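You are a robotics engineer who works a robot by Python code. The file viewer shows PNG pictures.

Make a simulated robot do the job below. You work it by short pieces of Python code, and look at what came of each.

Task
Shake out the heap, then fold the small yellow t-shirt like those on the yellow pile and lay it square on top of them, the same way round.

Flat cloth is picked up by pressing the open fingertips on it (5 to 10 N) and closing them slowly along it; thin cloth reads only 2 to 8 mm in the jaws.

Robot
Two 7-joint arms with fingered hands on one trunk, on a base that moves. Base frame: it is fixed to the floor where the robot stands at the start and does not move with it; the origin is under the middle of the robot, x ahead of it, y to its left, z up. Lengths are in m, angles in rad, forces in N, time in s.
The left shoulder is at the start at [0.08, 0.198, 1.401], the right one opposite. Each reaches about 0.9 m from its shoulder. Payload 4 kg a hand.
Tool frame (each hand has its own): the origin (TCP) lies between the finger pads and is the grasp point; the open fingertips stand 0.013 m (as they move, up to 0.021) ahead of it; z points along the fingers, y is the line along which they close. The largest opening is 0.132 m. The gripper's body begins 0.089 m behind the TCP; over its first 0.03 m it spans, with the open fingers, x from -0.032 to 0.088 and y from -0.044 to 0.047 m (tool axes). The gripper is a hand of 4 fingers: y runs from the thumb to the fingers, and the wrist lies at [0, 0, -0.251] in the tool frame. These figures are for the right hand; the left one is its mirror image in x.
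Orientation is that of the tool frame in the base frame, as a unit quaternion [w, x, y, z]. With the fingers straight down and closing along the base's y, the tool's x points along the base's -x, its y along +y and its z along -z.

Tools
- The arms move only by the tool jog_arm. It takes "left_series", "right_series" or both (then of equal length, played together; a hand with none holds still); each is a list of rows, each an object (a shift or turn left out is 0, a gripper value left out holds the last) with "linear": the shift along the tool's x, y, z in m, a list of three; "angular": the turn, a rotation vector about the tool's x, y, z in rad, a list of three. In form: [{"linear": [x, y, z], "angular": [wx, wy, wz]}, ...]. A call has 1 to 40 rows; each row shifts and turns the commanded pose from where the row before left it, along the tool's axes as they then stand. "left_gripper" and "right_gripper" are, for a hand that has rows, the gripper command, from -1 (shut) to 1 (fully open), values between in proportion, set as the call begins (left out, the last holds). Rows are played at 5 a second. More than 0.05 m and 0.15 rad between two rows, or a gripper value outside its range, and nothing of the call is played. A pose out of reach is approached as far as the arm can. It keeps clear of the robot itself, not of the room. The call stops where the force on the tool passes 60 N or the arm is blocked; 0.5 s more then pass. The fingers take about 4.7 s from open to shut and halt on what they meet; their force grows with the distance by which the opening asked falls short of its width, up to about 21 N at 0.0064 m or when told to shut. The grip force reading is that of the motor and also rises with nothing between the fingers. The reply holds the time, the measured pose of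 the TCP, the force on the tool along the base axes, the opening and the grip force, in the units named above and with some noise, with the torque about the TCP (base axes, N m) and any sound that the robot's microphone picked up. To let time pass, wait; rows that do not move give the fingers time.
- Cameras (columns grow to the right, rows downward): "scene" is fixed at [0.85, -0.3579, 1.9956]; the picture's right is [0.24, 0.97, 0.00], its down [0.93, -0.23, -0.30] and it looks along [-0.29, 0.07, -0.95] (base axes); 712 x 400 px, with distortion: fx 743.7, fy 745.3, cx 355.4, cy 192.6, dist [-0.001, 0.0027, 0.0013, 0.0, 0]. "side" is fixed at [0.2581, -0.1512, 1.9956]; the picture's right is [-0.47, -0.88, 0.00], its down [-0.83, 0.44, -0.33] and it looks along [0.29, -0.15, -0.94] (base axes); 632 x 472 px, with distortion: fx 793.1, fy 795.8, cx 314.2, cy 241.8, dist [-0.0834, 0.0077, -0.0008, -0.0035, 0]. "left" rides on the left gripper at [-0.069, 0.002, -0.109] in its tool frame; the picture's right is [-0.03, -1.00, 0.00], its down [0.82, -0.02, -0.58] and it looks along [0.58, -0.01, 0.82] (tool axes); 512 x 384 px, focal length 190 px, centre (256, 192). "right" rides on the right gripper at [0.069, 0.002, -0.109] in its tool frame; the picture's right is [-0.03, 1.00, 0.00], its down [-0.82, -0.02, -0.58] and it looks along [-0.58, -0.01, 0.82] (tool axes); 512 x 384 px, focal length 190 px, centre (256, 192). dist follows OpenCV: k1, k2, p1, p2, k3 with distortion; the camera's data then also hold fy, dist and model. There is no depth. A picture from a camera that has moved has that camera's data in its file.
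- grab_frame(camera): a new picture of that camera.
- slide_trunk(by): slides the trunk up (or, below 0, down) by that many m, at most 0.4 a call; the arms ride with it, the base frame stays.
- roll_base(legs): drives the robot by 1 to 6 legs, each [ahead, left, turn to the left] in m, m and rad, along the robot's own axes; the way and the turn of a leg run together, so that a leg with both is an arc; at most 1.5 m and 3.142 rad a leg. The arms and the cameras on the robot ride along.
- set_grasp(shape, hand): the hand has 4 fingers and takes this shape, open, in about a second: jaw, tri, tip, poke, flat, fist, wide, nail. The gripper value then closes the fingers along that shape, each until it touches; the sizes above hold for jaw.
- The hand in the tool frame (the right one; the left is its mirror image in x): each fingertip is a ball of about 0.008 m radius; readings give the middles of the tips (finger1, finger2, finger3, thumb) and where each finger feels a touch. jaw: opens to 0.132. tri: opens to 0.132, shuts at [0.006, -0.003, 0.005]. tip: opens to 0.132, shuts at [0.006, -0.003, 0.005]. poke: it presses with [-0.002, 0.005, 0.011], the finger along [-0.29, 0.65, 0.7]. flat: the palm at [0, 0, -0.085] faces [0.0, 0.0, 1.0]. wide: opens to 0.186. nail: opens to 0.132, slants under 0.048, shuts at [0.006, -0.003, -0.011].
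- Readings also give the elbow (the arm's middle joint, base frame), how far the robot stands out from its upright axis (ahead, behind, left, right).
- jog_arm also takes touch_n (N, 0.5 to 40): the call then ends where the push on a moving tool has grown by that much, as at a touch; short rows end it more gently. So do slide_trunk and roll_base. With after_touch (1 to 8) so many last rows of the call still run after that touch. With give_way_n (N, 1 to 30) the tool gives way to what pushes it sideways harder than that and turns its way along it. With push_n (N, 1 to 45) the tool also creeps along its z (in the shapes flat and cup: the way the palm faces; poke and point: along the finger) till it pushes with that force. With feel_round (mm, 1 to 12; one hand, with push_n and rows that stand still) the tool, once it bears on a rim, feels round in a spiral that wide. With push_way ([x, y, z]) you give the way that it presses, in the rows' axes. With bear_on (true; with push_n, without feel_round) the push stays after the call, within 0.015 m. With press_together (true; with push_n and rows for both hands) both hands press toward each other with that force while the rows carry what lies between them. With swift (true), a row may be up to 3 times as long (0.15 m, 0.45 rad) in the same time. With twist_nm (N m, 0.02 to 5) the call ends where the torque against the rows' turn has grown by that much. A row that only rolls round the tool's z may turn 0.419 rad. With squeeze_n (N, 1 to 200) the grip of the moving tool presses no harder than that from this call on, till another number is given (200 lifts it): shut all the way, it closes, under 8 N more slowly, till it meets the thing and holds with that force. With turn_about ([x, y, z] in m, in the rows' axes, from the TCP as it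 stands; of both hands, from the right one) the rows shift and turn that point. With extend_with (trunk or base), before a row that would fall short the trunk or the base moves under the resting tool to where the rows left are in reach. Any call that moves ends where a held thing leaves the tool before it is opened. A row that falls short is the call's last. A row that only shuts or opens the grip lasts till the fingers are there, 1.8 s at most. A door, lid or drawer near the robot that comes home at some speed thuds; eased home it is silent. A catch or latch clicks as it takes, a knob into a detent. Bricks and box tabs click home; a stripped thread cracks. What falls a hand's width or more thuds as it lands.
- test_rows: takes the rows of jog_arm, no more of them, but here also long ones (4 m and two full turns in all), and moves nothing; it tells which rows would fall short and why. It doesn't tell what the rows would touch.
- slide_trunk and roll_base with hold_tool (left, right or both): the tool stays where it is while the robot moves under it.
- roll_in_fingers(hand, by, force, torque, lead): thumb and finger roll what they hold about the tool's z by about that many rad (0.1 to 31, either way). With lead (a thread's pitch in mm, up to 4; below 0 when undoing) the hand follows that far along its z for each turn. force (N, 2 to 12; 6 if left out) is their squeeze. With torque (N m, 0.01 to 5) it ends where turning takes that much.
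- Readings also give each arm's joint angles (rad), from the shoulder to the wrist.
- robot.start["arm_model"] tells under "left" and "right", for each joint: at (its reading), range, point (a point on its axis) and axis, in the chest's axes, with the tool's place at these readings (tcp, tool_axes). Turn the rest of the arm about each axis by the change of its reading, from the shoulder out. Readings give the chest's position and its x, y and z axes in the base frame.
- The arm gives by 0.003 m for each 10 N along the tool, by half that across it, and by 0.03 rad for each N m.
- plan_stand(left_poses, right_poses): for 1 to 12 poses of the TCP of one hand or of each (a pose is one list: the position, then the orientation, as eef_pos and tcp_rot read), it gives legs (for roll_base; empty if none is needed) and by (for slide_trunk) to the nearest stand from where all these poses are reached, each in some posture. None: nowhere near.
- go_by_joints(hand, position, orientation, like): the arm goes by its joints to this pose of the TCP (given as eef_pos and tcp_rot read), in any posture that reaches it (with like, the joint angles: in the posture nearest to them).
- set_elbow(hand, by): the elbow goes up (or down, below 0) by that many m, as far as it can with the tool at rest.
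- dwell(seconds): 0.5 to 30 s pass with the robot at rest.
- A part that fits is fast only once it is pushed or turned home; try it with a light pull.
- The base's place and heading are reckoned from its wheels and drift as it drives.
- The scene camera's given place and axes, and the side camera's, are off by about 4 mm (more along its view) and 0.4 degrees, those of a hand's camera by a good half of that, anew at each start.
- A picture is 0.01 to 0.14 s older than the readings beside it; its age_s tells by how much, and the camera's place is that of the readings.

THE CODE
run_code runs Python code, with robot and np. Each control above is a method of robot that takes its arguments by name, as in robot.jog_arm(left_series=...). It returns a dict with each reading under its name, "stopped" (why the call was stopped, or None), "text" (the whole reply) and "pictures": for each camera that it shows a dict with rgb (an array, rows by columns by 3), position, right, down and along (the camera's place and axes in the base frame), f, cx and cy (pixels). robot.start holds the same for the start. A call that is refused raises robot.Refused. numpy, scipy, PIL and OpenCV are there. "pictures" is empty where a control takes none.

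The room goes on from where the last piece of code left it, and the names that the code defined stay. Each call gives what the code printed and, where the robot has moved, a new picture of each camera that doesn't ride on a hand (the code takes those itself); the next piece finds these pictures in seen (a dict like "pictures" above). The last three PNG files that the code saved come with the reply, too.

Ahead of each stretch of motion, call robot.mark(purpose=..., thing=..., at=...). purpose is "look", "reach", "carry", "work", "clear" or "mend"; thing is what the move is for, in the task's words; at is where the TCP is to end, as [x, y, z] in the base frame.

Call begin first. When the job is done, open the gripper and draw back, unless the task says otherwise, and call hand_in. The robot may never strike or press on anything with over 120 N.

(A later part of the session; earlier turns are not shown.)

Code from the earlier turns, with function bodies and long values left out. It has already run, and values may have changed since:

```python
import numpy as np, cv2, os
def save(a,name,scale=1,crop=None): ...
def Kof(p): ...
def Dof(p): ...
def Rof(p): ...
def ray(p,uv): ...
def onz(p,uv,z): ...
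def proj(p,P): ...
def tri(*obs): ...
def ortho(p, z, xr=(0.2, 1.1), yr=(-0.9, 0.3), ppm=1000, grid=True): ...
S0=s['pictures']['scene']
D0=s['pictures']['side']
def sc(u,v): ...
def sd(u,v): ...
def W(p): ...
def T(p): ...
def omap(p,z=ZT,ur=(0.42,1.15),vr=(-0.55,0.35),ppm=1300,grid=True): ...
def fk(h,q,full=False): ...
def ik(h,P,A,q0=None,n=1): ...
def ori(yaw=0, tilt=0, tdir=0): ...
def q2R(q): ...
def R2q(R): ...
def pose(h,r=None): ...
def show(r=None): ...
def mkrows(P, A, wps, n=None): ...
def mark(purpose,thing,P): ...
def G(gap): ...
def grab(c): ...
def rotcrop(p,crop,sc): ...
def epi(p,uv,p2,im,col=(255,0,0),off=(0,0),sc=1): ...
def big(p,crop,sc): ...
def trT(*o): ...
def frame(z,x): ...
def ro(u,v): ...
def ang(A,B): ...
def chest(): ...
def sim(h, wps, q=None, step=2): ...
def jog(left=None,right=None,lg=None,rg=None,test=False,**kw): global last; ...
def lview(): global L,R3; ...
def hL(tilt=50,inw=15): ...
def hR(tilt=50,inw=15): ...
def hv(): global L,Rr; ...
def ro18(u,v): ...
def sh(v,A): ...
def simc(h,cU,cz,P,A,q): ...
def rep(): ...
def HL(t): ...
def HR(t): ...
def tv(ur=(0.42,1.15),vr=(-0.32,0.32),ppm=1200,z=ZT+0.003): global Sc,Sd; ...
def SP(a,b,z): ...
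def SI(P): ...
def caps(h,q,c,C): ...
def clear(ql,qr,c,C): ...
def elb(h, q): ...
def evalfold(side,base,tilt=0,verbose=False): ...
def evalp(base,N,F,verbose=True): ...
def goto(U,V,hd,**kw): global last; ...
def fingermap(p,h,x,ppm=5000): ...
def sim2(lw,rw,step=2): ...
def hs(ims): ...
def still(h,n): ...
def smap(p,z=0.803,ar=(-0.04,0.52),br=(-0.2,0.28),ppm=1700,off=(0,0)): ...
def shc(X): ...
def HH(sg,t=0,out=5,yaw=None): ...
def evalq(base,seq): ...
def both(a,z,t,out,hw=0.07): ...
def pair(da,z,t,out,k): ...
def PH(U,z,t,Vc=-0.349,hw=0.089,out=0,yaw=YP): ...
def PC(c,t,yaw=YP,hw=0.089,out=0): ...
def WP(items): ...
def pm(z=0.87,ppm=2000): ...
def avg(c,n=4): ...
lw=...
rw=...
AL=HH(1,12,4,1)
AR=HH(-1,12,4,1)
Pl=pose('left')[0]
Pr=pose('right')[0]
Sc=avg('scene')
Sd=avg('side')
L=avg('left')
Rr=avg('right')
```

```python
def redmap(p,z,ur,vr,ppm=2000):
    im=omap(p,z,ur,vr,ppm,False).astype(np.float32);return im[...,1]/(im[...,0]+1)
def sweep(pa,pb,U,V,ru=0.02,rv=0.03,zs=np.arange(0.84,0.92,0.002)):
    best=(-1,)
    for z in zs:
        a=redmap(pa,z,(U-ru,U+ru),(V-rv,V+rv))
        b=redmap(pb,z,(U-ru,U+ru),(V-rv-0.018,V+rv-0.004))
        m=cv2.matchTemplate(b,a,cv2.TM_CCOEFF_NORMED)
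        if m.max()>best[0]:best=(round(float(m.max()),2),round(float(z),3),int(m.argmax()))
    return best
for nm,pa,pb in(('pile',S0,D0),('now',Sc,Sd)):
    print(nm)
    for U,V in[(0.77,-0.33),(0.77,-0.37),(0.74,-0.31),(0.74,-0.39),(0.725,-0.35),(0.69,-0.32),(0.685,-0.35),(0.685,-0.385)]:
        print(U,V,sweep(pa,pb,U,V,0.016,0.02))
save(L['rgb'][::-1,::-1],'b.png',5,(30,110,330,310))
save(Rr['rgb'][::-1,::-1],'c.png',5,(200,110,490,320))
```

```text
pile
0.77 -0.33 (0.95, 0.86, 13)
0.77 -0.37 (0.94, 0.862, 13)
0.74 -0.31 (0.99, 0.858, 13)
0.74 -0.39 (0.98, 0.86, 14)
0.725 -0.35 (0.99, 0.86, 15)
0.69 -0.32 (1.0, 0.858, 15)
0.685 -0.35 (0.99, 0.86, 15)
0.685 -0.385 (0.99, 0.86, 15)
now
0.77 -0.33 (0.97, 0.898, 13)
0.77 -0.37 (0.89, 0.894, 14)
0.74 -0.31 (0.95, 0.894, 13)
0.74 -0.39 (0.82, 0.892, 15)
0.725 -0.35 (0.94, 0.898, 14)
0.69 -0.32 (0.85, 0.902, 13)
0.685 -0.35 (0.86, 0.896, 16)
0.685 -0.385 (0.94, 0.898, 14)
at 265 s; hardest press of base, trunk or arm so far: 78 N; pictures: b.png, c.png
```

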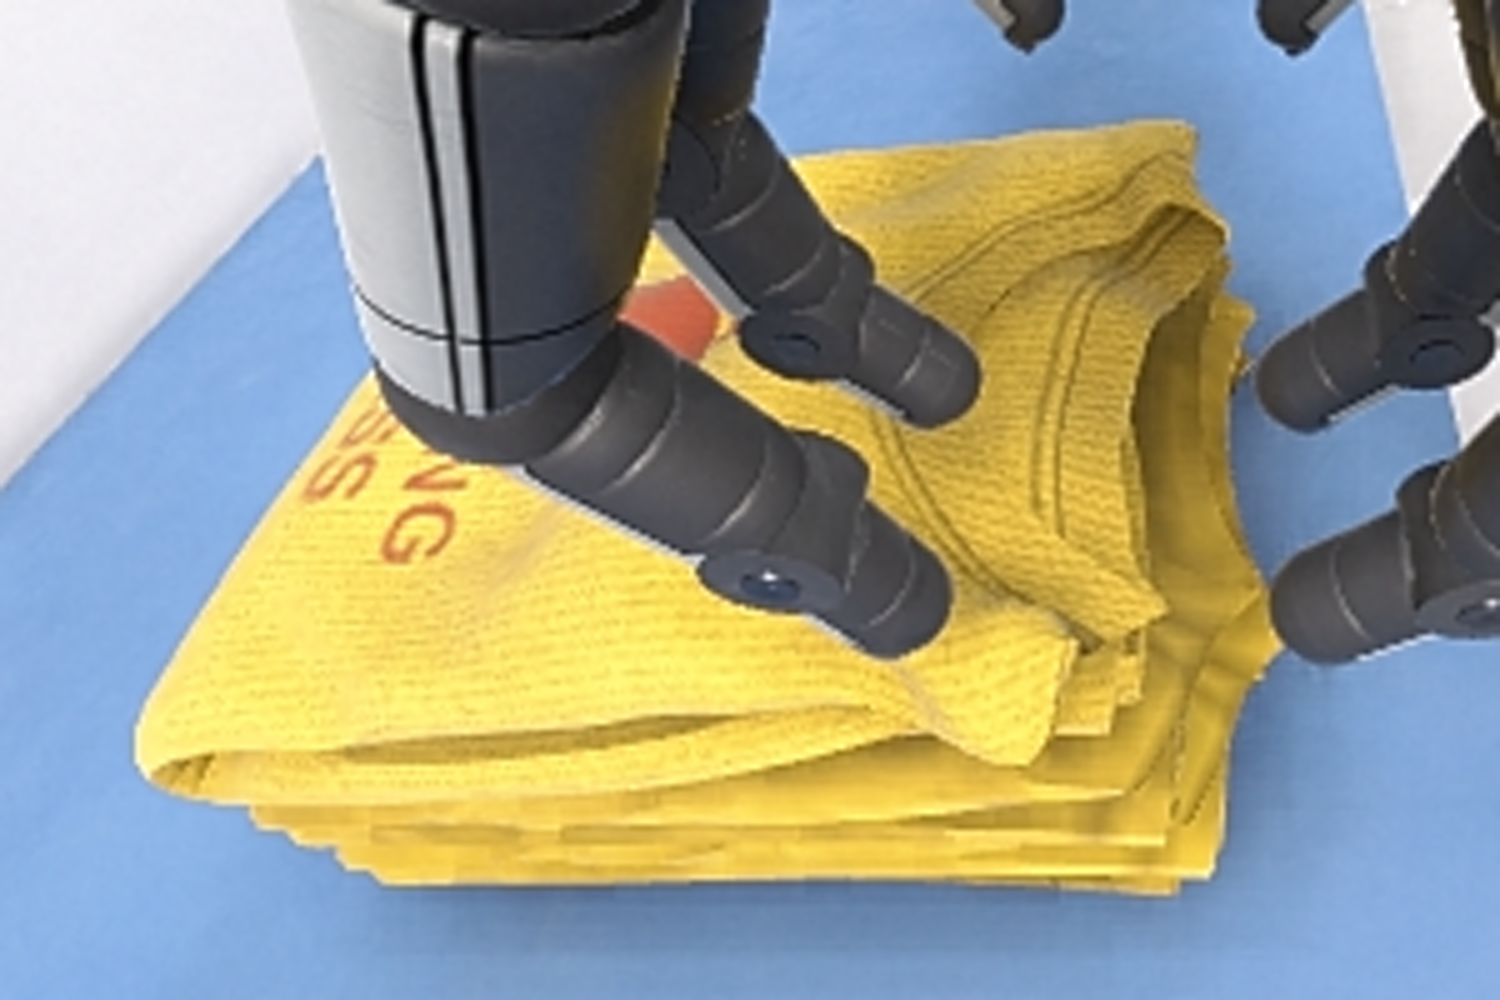

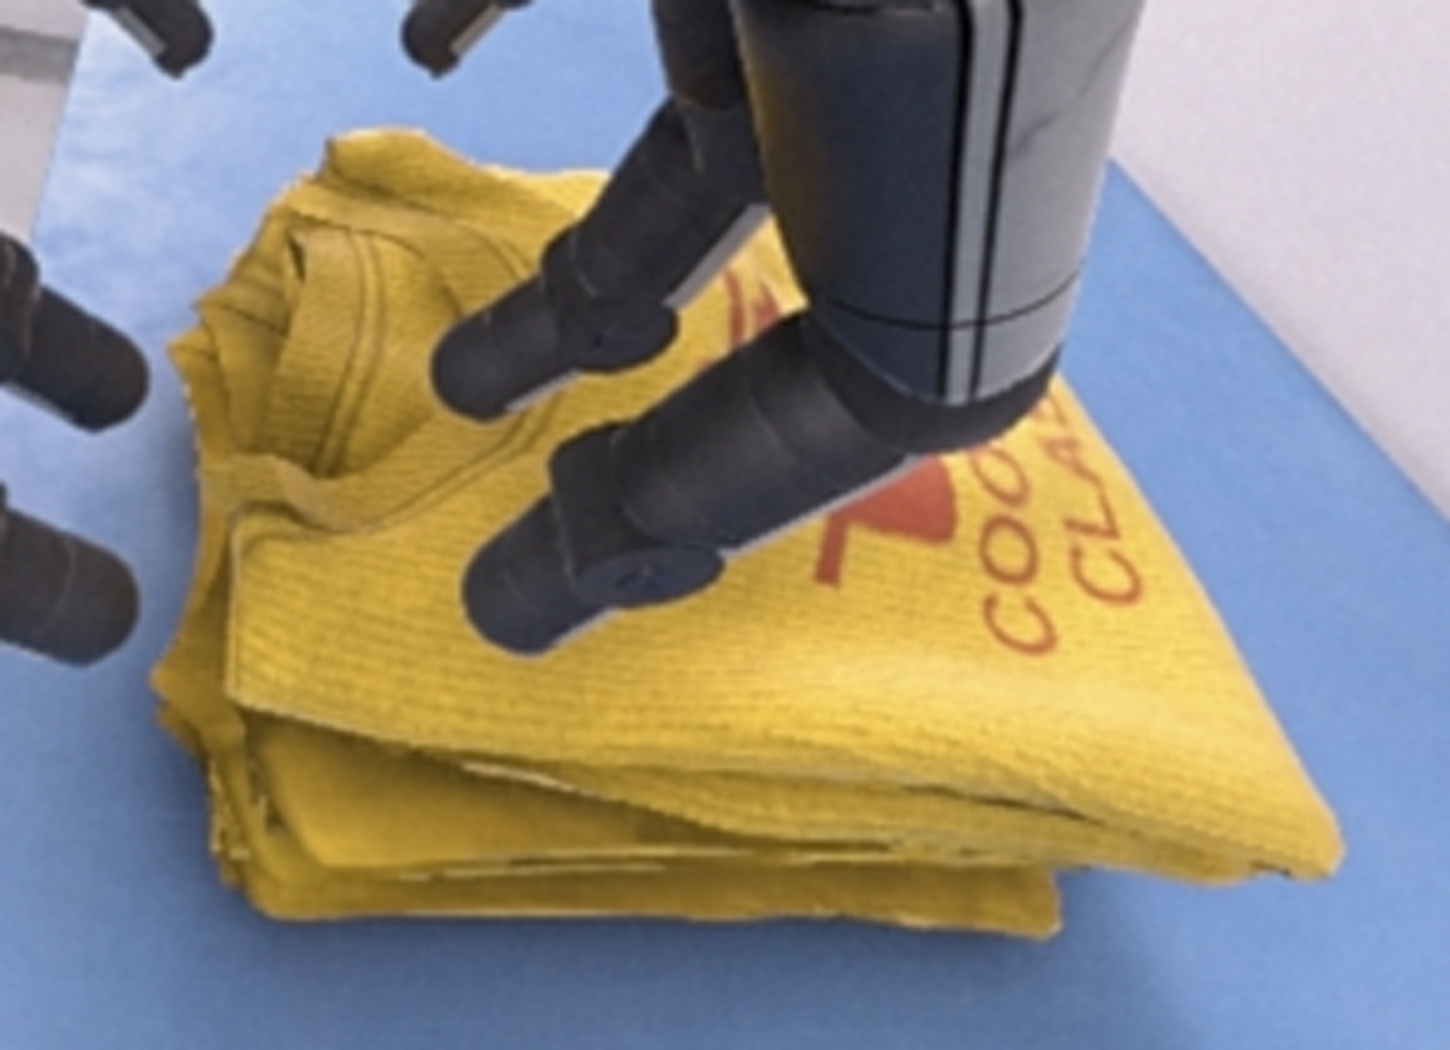

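```python
AL=HH(1,1,5,1);AR=HH(-1,1,5,1)
lw=[(np.array((0.66,-0.291,0.94)),HH(1,5,5,1),5),(np.array((0.722,-0.295,0.93)),AL,4),(np.array((0.729,-0.295,0.914)),AL,2),(np.array((0.729,-0.295,0.890)),AL,4)]
rw=[(np.array((0.66,-0.421,0.94)),HH(-1,5,5,1),5),(np.array((0.722,-0.419,0.93)),AR,4),(np.array((0.729,-0.419,0.914)),AR,2),(np.array((0.729,-0.419,0.890)),AR,4)]
sim2(lw,rw);r=jog(lw,rw,test=True)
```

```text
clear 0.023 zmin 0.99 | l e0.000 [-0.31 -0.06  1.34  0.74  1.02 -2.47 -1.85] el[0.07 0.2 ] r0.02 m0.019 | r e0.000 [-0.2  -0.12  1.34  0.83  1.1  -2.55 -1.9 ] el[0.06 0.2 ] r0.02 m0.020
clear 0.017 zmin 1.01 | l e0.000 [-0.27  0.34  1.03  0.54  0.98 -2.38 -1.94] el[0.13 0.18] r0.02 m0.016 | r e0.000 [-0.17  0.29  1.04  0.62  1.05 -2.47 -1.99] el[0.12 0.19] r0.02 m0.016
clear 0.017 zmin 1.02 | l e0.000 [-0.26  0.37  0.95  0.55  0.94 -2.32 -1.99] el[0.14 0.18] r0.00 m0.009 | r e0.000 [-0.17  0.32  0.96  0.64  1.   -2.41 -2.04] el[0.13 0.19] r0.00 m0.009
clear 0.017 zmin 1.01 | l e0.000 [-0.26  0.36  0.89  0.58  0.89 -2.25 -2.04] el[0.14 0.18] r0.00 m0.006 | r e0.000 [-0.17  0.31  0.89  0.67  0.95 -2.34 -2.09] el[0.13 0.19] r0.00 m0.006
every row is in reach
at 265 s; hardest press of base, trunk or arm so far: 78 N; pictures: scene, side
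```

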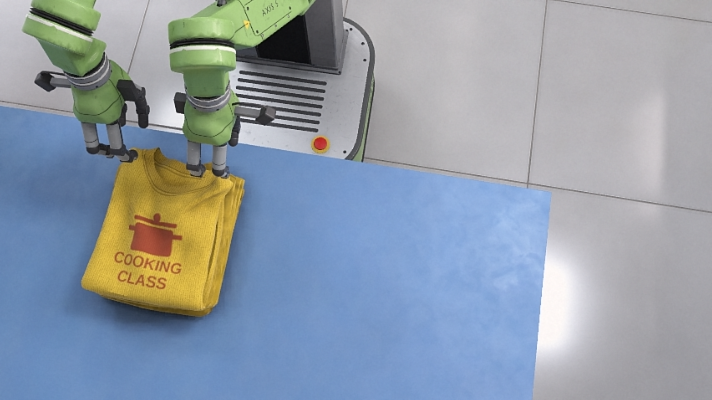

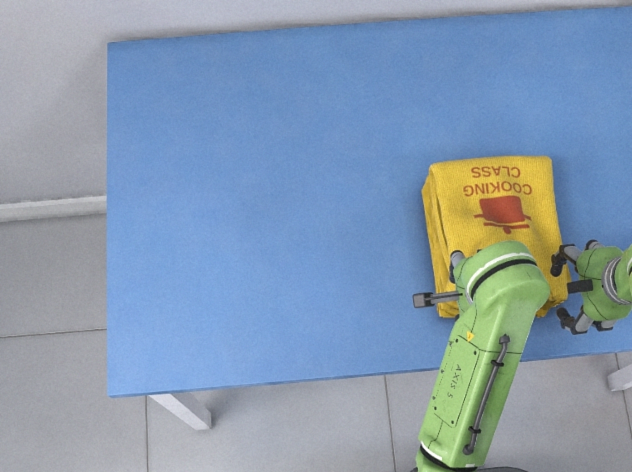

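```python
AL=HH(1,1,6,1);AR=HH(-1,1,6,1)
lw=[(np.array((0.66,-0.289,0.94)),HH(1,5,5,1),5),(np.array((0.722,-0.292,0.932)),AL,4),(np.array((0.728,-0.292,0.916)),AL,2),(np.array((0.728,-0.292,0.891)),AL,4)]
rw=[(np.array((0.66,-0.425,0.94)),HH(-1,5,5,1),5),(np.array((0.722,-0.423,0.932)),AR,4),(np.array((0.728,-0.423,0.916)),AR,2),(np.array((0.728,-0.423,0.891)),AR,4)]
sim2(lw,rw)
mark('work','small yellow t-shirt',(0.728,-0.357,0.882))
jog(lw,rw,lg=G(0.079),rg=G(0.079))
jog(still('left',6),still('right',6),push_n=6)
L=avg('left',2);Rr=avg('right',2)
save(np.hstack([L['rgb'][::-1,::-1][70:330,80:430],Rr['rgb'][::-1,::-1][70:330,80:430]]),'a.png',2.6)
Pl=pose('left')[0];Pr=pose('right')[0]
mark('clear','small yellow t-shirt',(0.70,-0.357,0.96))
jog([(Pl+[0,0,0.025],AL,3),(Pl+[-0.01,0.03,0.07],HH(1,6,8,1),4)],[(Pr+[0,0,0.025],AR,3),(Pr+[-0.01,-0.03,0.07],HH(-1,6,8,1),4)])
Sc=avg('scene');Sd=avg('side');L=avg('left');Rr=avg('right');pm(0.88)
save(np.hstack([L['rgb'][::-1,::-1][70:330,80:430],Rr['rgb'][::-1,::-1][70:330,80:430]]),'c.png',2.6)
```

```text
clear 0.029 zmin 0.99 | l e0.000 [-0.3  -0.07  1.35  0.74  1.02 -2.47 -1.85] el[0.07 0.2 ] r0.02 m0.019 | r e0.000 [-0.19 -0.12  1.34  0.84  1.1  -2.55 -1.91] el[0.06 0.2 ] r0.02 m0.020
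clear 0.025 zmin 1.01 | l e0.000 [-0.25  0.33  1.04  0.54  1.   -2.38 -1.95] el[0.13 0.19] r0.02 m0.016 | r e0.000 [-0.15  0.28  1.05  0.62  1.07 -2.47 -2.  ] el[0.12 0.19] r0.02 m0.016
clear 0.025 zmin 1.02 | l e0.000 [-0.25  0.36  0.97  0.56  0.96 -2.33 -2.  ] el[0.13 0.18] r0.00 m0.009 | r e0.000 [-0.15  0.3   0.97  0.64  1.03 -2.41 -2.04] el[0.13 0.19] r0.00 m0.009
clear 0.025 zmin 1.01 | l e0.000 [-0.25  0.35  0.91  0.58  0.91 -2.26 -2.05] el[0.13 0.18] r0.00 m0.006 | r e0.000 [-0.15  0.3   0.91  0.67  0.97 -2.34 -2.1 ] el[0.13 0.19] r0.00 m0.006
t 268.7 stopped None chest [ 0.133 -0.337  1.269]
left [ 0.729  -0.2932  0.8912] z [ 0.01 -0.11 -0.99] y [-1.   -0.01 -0.01] F [-1.3  0.3  2. ] gap 0.0782 gf 0.1 q [-0.25  0.33  0.96  0.54  0.9  -2.24 -2.06]
right [ 0.728  -0.4238  0.8911] z [ 0.01  0.1  -0.99] y [-1.   -0.02 -0.01] F [-1.1 -0.2  1.5] gap 0.0768 gf 0.0 q [-0.16  0.27  0.97  0.62  0.96 -2.33 -2.11]
t 270.4 stopped None chest [ 0.133 -0.337  1.269]
left [ 0.7292 -0.2933  0.8878] z [ 0.02 -0.1  -0.99] y [-1.   -0.01 -0.02] F [-0.7  0.7  5. ] gap 0.0796 gf 0.1 q [-0.25  0.33  0.95  0.55  0.9  -2.23 -2.07]
right [ 0.7274 -0.4232  0.8867] z [ 0.01  0.1  -0.99] y [-1.   -0.02 -0.01] F [ 0.5 -1.6  2.4] gap 0.0798 gf 0.0 q [-0.16  0.27  0.96  0.63  0.95 -2.31 -2.12]
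t 272.3 stopped None chest [ 0.133 -0.337  1.269]
left [ 0.7177 -0.2639  0.9564] z [ 0.1  -0.14 -0.99] y [-0.99 -0.02 -0.1 ] F [-0.2 -0.1 -0.2] gap 0.0796 gf 0.2 q [-0.19  0.15  1.24  0.61  1.02 -2.39 -1.99]
right [ 0.717  -0.453   0.9558] z [ 0.1   0.14 -0.98] y [-0.99 -0.01 -0.11] F [ 0.   0.  -1.1] gap 0.0782 gf 0.0 q [-0.09  0.11  1.24  0.69  1.1  -2.47 -2.05]
at 272 s; hardest press of base, trunk or arm so far: 78 N; pictures: scene, side, a.png, b.png, c.png
```

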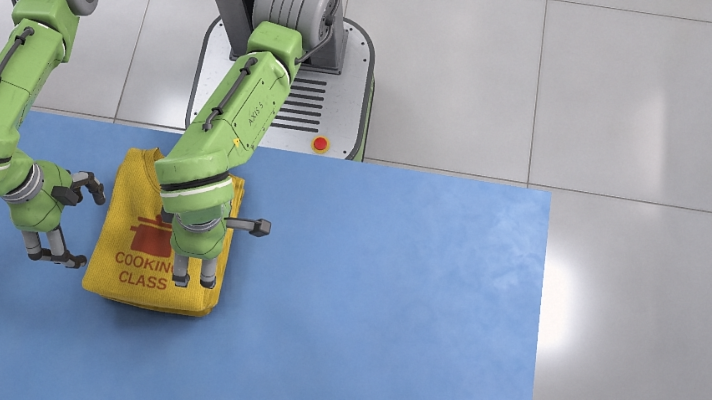

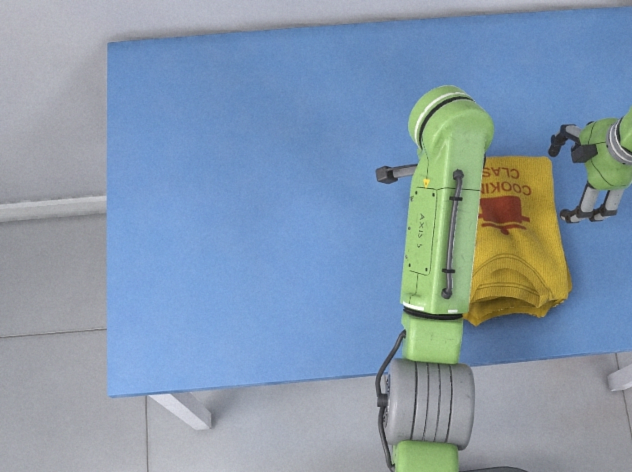

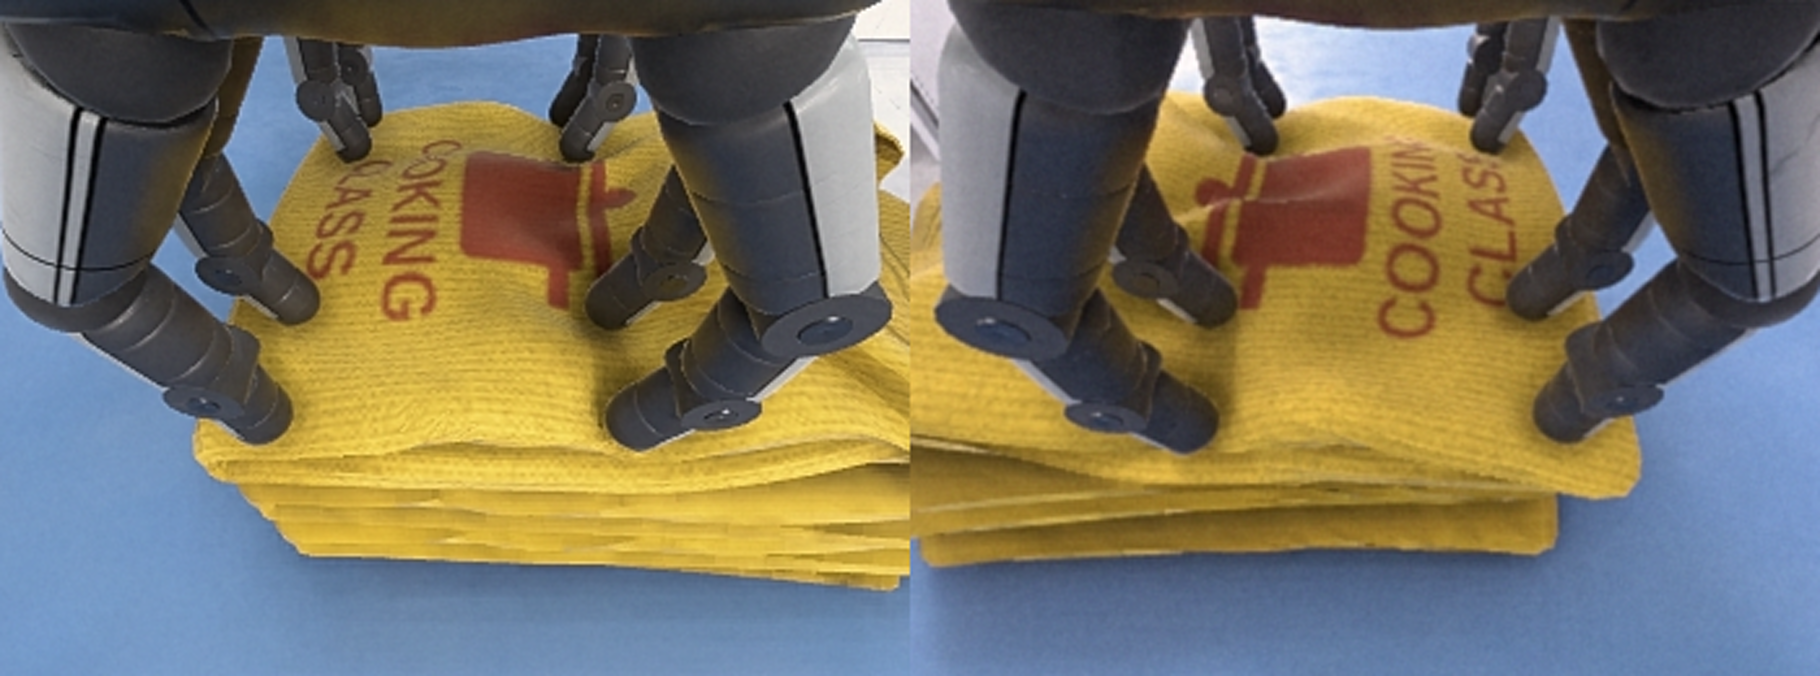

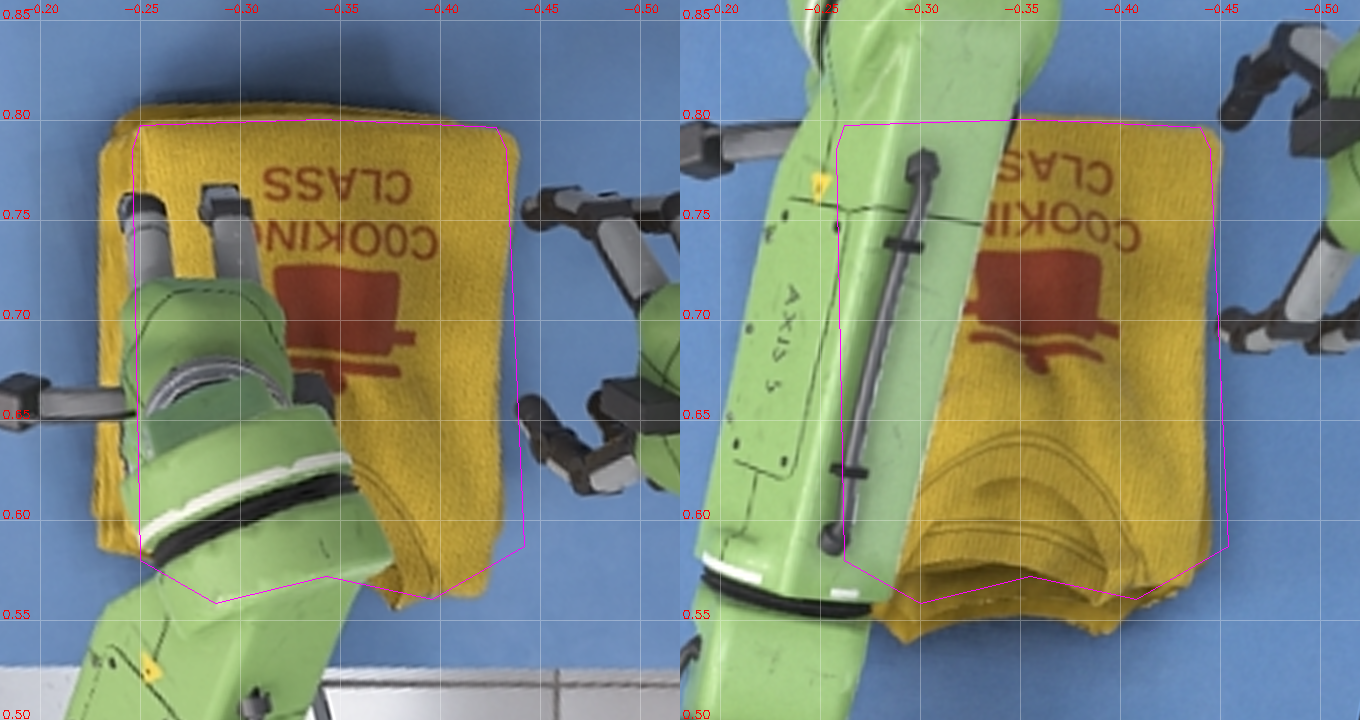

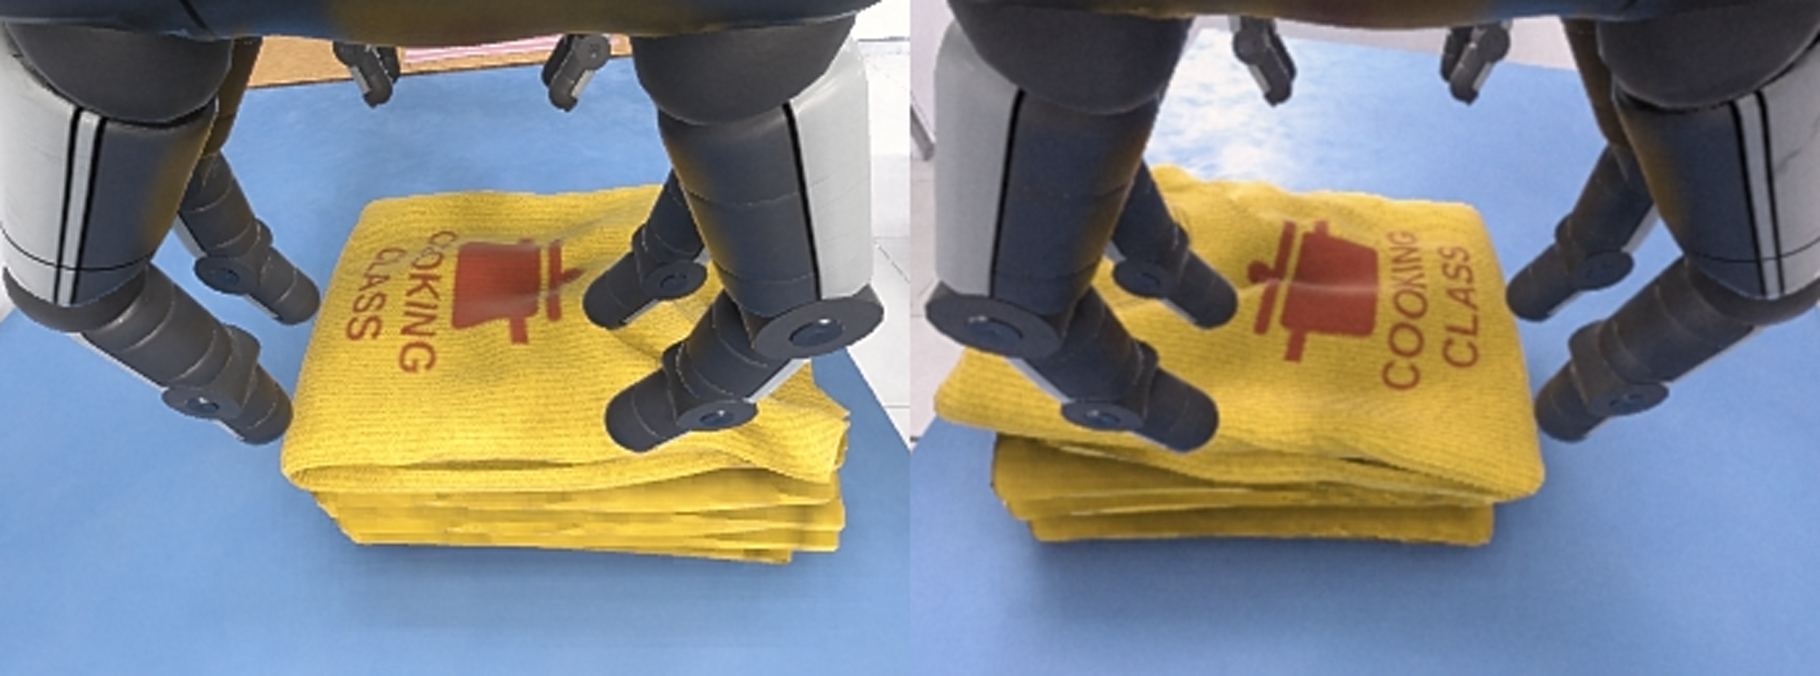

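```python
lw=[(np.array((0.68,-0.20,1.01)),HH(1,14,5,0),4),(np.array((0.63,-0.135,1.06)),HH(1,20,3,0),5)]
rw=[(np.array((0.68,-0.50,1.01)),HH(-1,14,5,0),4),(np.array((0.63,-0.55,1.06)),HH(-1,20,3,0),5)]
sim2(lw,rw);r=jog(lw,rw,test=True)
```

```text
clear 0.139 zmin 1.02 | l e0.000 [-0.11 -0.16  1.53  0.84  1.08 -2.53 -2.01] el[0.05 0.2 ] r0.04 m0.023 | r e0.000 [-0.02 -0.18  1.5   0.89  1.14 -2.58 -2.03] el[0.05 0.2 ] r0.04 m0.020
clear 0.236 zmin 1.02 | l e0.000 [ 0.04 -0.41  1.66  1.16  1.34 -2.82 -1.89] el[0.01 0.2 ] r0.02 m0.019 | r e0.000 [ 0.1  -0.42  1.66  1.17  1.37 -2.84 -1.9 ] el[0.01 0.19] r0.02 m0.017
every row is in reach
at 272 s; hardest press of base, trunk or arm so far: 78 N; pictures: scene, side
```

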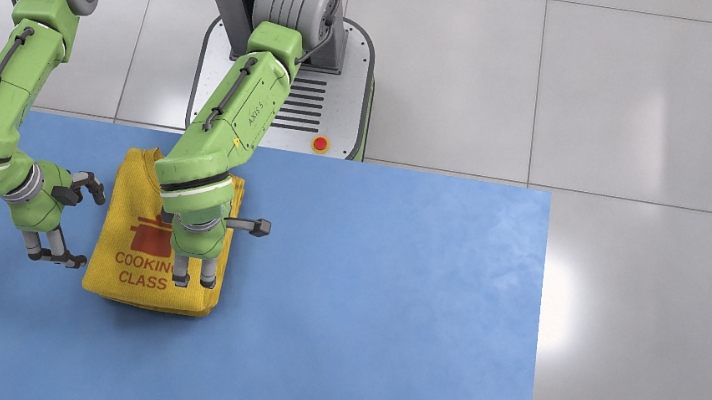

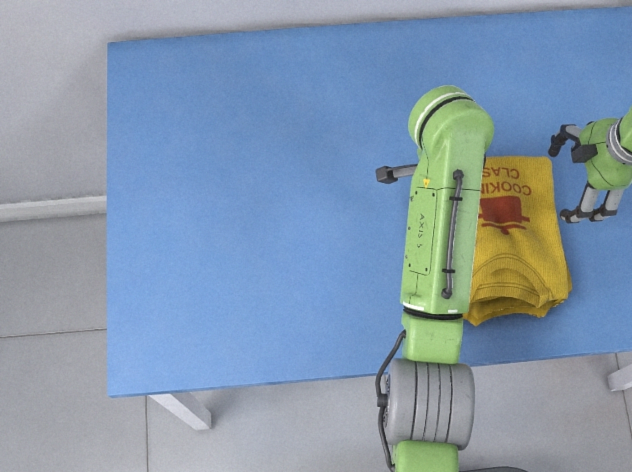

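```python
lw=[(np.array((0.685,-0.20,1.005)),HH(1,16,5,0),4),(np.array((0.65,-0.135,1.045)),HH(1,24,3,0),5)]
rw=[(np.array((0.685,-0.50,1.005)),HH(-1,16,5,0),4),(np.array((0.65,-0.55,1.045)),HH(-1,24,3,0),5)]
sim2(lw,rw)
mark('clear','small yellow t-shirt',(0.65,-0.135,1.045))
jog(lw,rw,lg=1,rg=1)
last=robot.dwell(seconds=1.5);show()
Sc=avg('scene');Sd=avg('side');L=avg('left');Rr=avg('right');pm(0.882)
for U,V in[(0.77,-0.33),(0.77,-0.37),(0.74,-0.31),(0.74,-0.39),(0.725,-0.35),(0.69,-0.32),(0.685,-0.35),(0.685,-0.385)]:
    print(U,V,sweep(Sc,Sd,U,V,0.016,0.02))
save(np.hstack([S0['rgb'][120:340,60:280],Sc['rgb'][120:340,60:280]]),'a.png',4)
save(np.hstack([L['rgb'][::-1,::-1],Rr['rgb'][::-1,::-1]]),'c.png',1.8)
```

```text
clear 0.139 zmin 1.01 | l e0.000 [-0.11 -0.17  1.47  0.91  1.03 -2.48 -2.06] el[0.05 0.2 ] r0.05 m0.022 | r e0.000 [-0.02 -0.18  1.45  0.97  1.1  -2.53 -2.07] el[0.05 0.2 ] r0.05 m0.019
clear 0.236 zmin 1.00 | l e0.000 [ 0.04 -0.43  1.59  1.2   1.08 -2.53 -2.15] el[0.01 0.2 ] r0.03 m0.017 | r e0.000 [ 0.1  -0.41  1.55  1.24  1.14 -2.58 -2.14] el[0.01 0.19] r0.03 m0.015
t 274.6 stopped None chest [ 0.131 -0.337  1.269]
left [ 0.6505 -0.1345  1.045 ] z [ 0.41 -0.05 -0.91] y [-0.91  0.   -0.41] F [-0.1  0.2 -1.1] gap 0.1318 gf 0.0 q [ 0.04 -0.45  1.61  1.19  1.06 -2.5  -2.18]
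right [ 0.6502 -0.5497  1.0446] z [ 0.41  0.05 -0.91] y [-0.91 -0.01 -0.41] F [ 1.4  0.8 -0.3] gap 0.1316 gf 0.1 q [ 0.09 -0.43  1.58  1.23  1.12 -2.55 -2.16]
t 276.1 stopped None chest [ 0.132 -0.337  1.269]
left [ 0.6514 -0.1346  1.0445] z [ 0.41 -0.05 -0.91] y [-0.91  0.   -0.41] F [-0.4  0.8 -0.8] gap 0.1318 gf 0.0 q [ 0.04 -0.44  1.61  1.18  1.06 -2.5  -2.18]
right [ 0.6512 -0.5498  1.045 ] z [ 0.41  0.05 -0.91] y [-0.91 -0.01 -0.41] F [ 1.1 -0.4  0. ] gap 0.1316 gf 0.1 q [ 0.09 -0.43  1.58  1.22  1.12 -2.56 -2.16]
0.77 -0.33 (0.96, 0.896, 13)
0.77 -0.37 (0.81, 0.89, 14)
0.74 -0.31 (0.95, 0.892, 13)
0.74 -0.39 (0.74, 0.89, 15)
0.725 -0.35 (0.94, 0.896, 15)
0.69 -0.32 (0.86, 0.9, 12)
0.685 -0.35 (0.9, 0.896, 16)
0.685 -0.385 (0.89, 0.892, 16)
at 276 s; hardest press of base, trunk or arm so far: 78 N; pictures: scene, side, b.png, a.png, c.png
```

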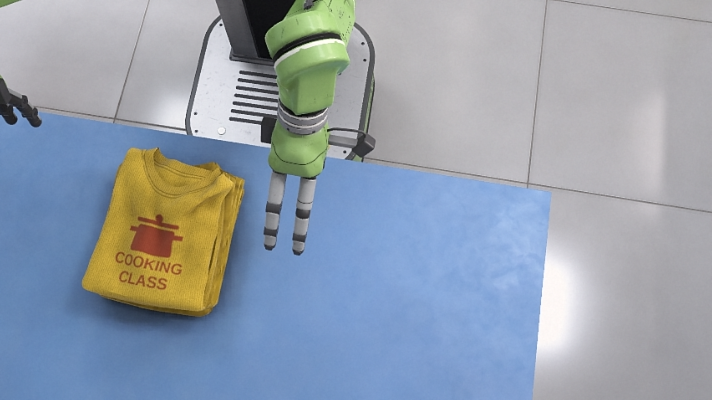

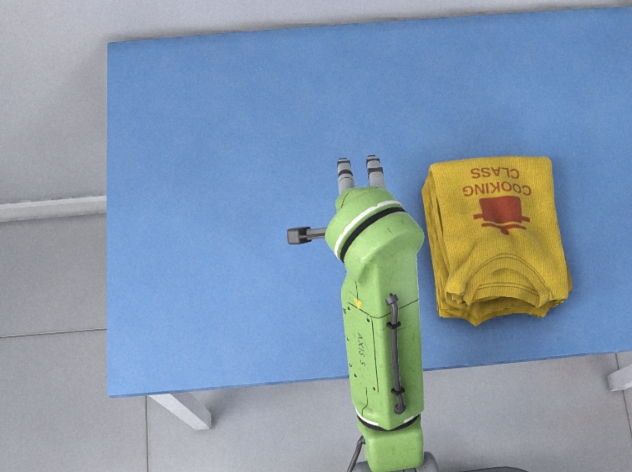

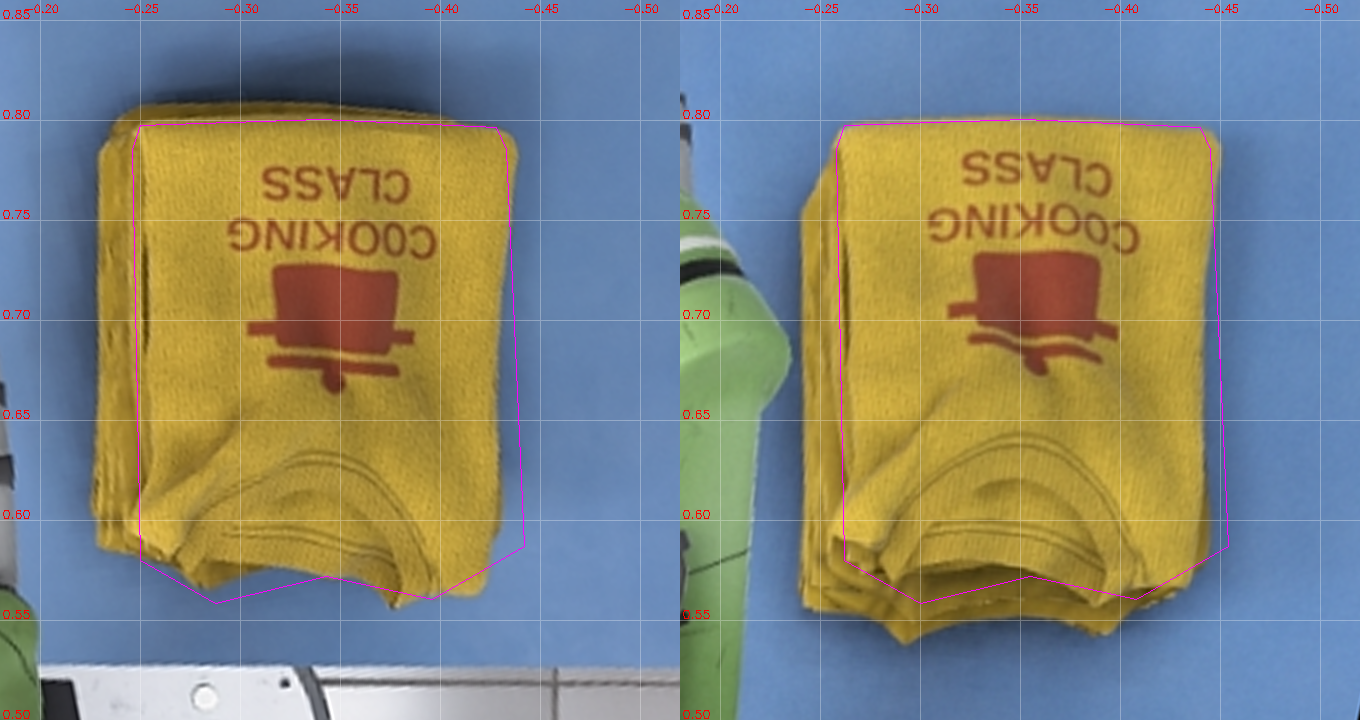

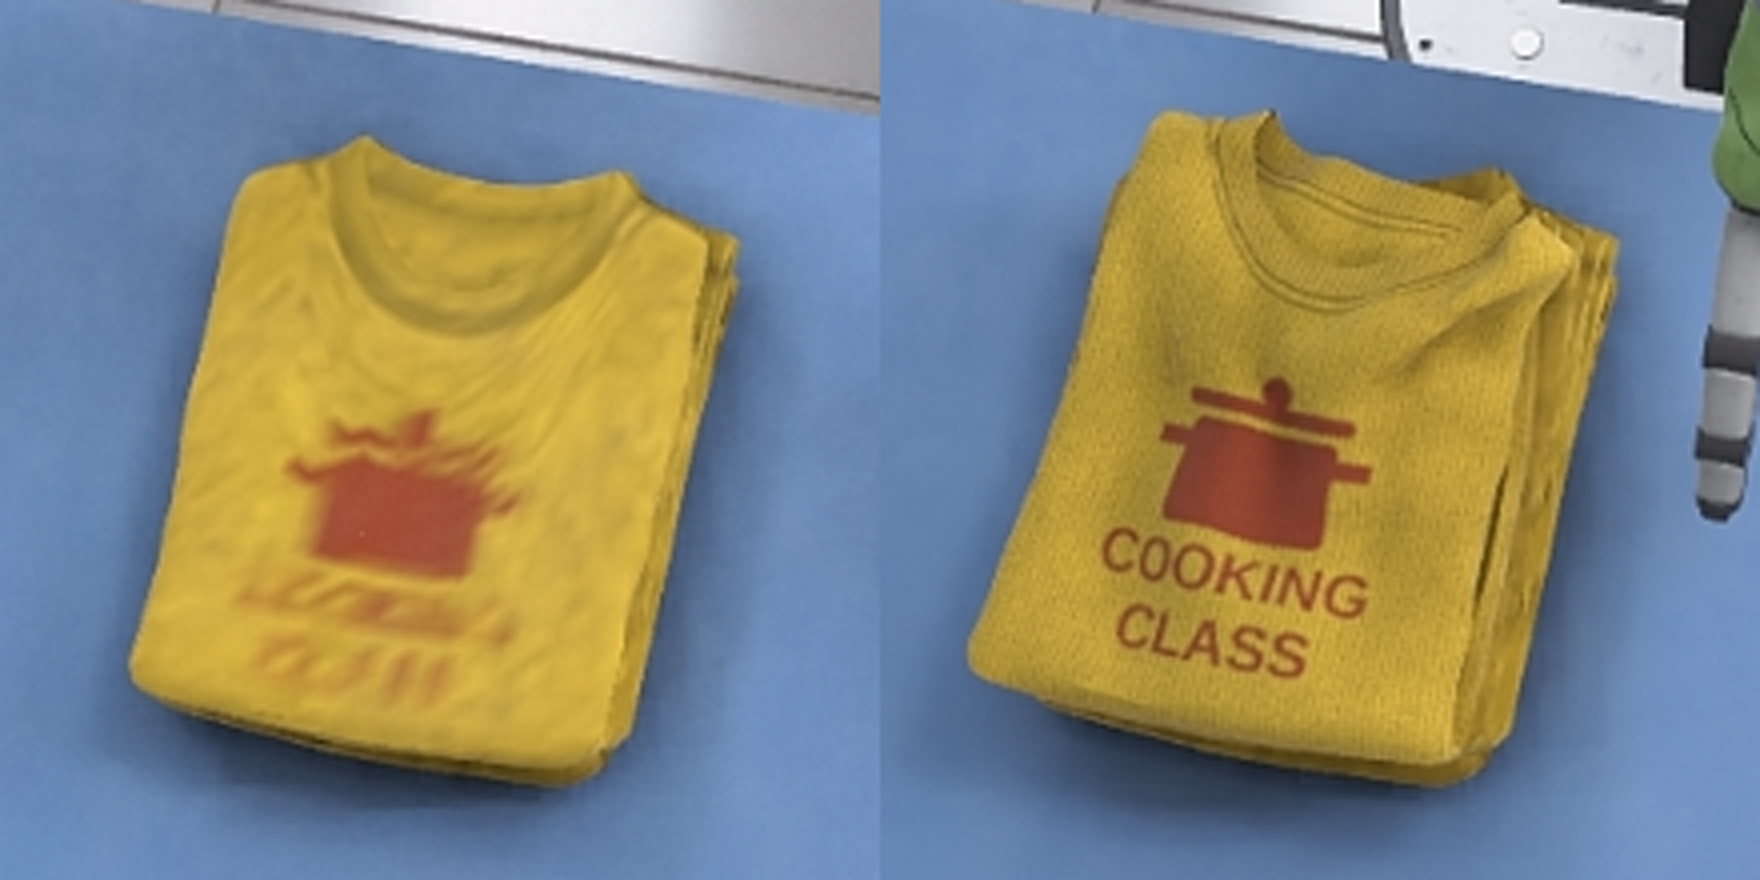

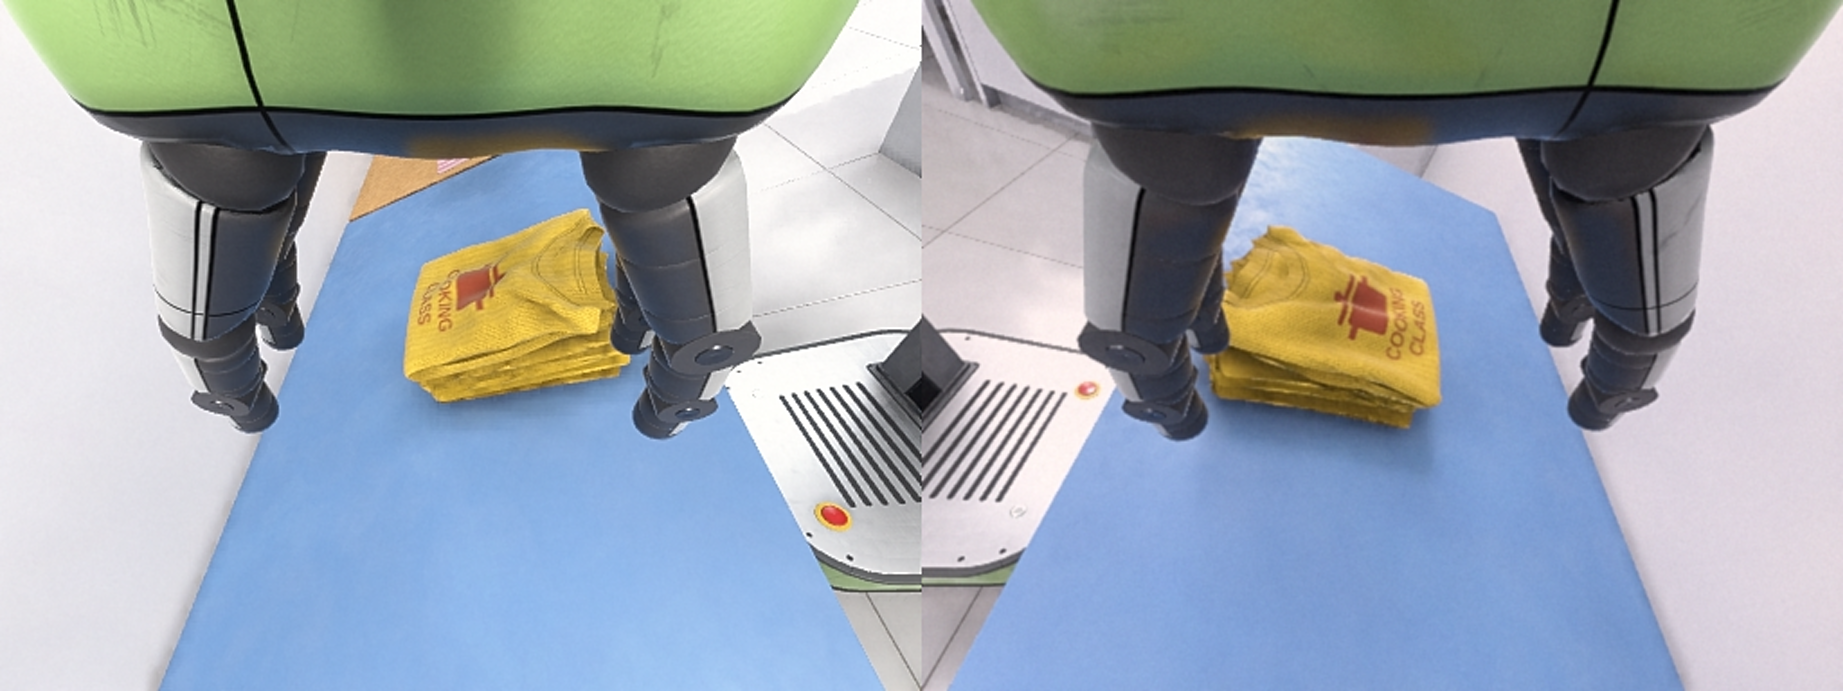

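Request:
hand_in()

```text
Handed in.
```

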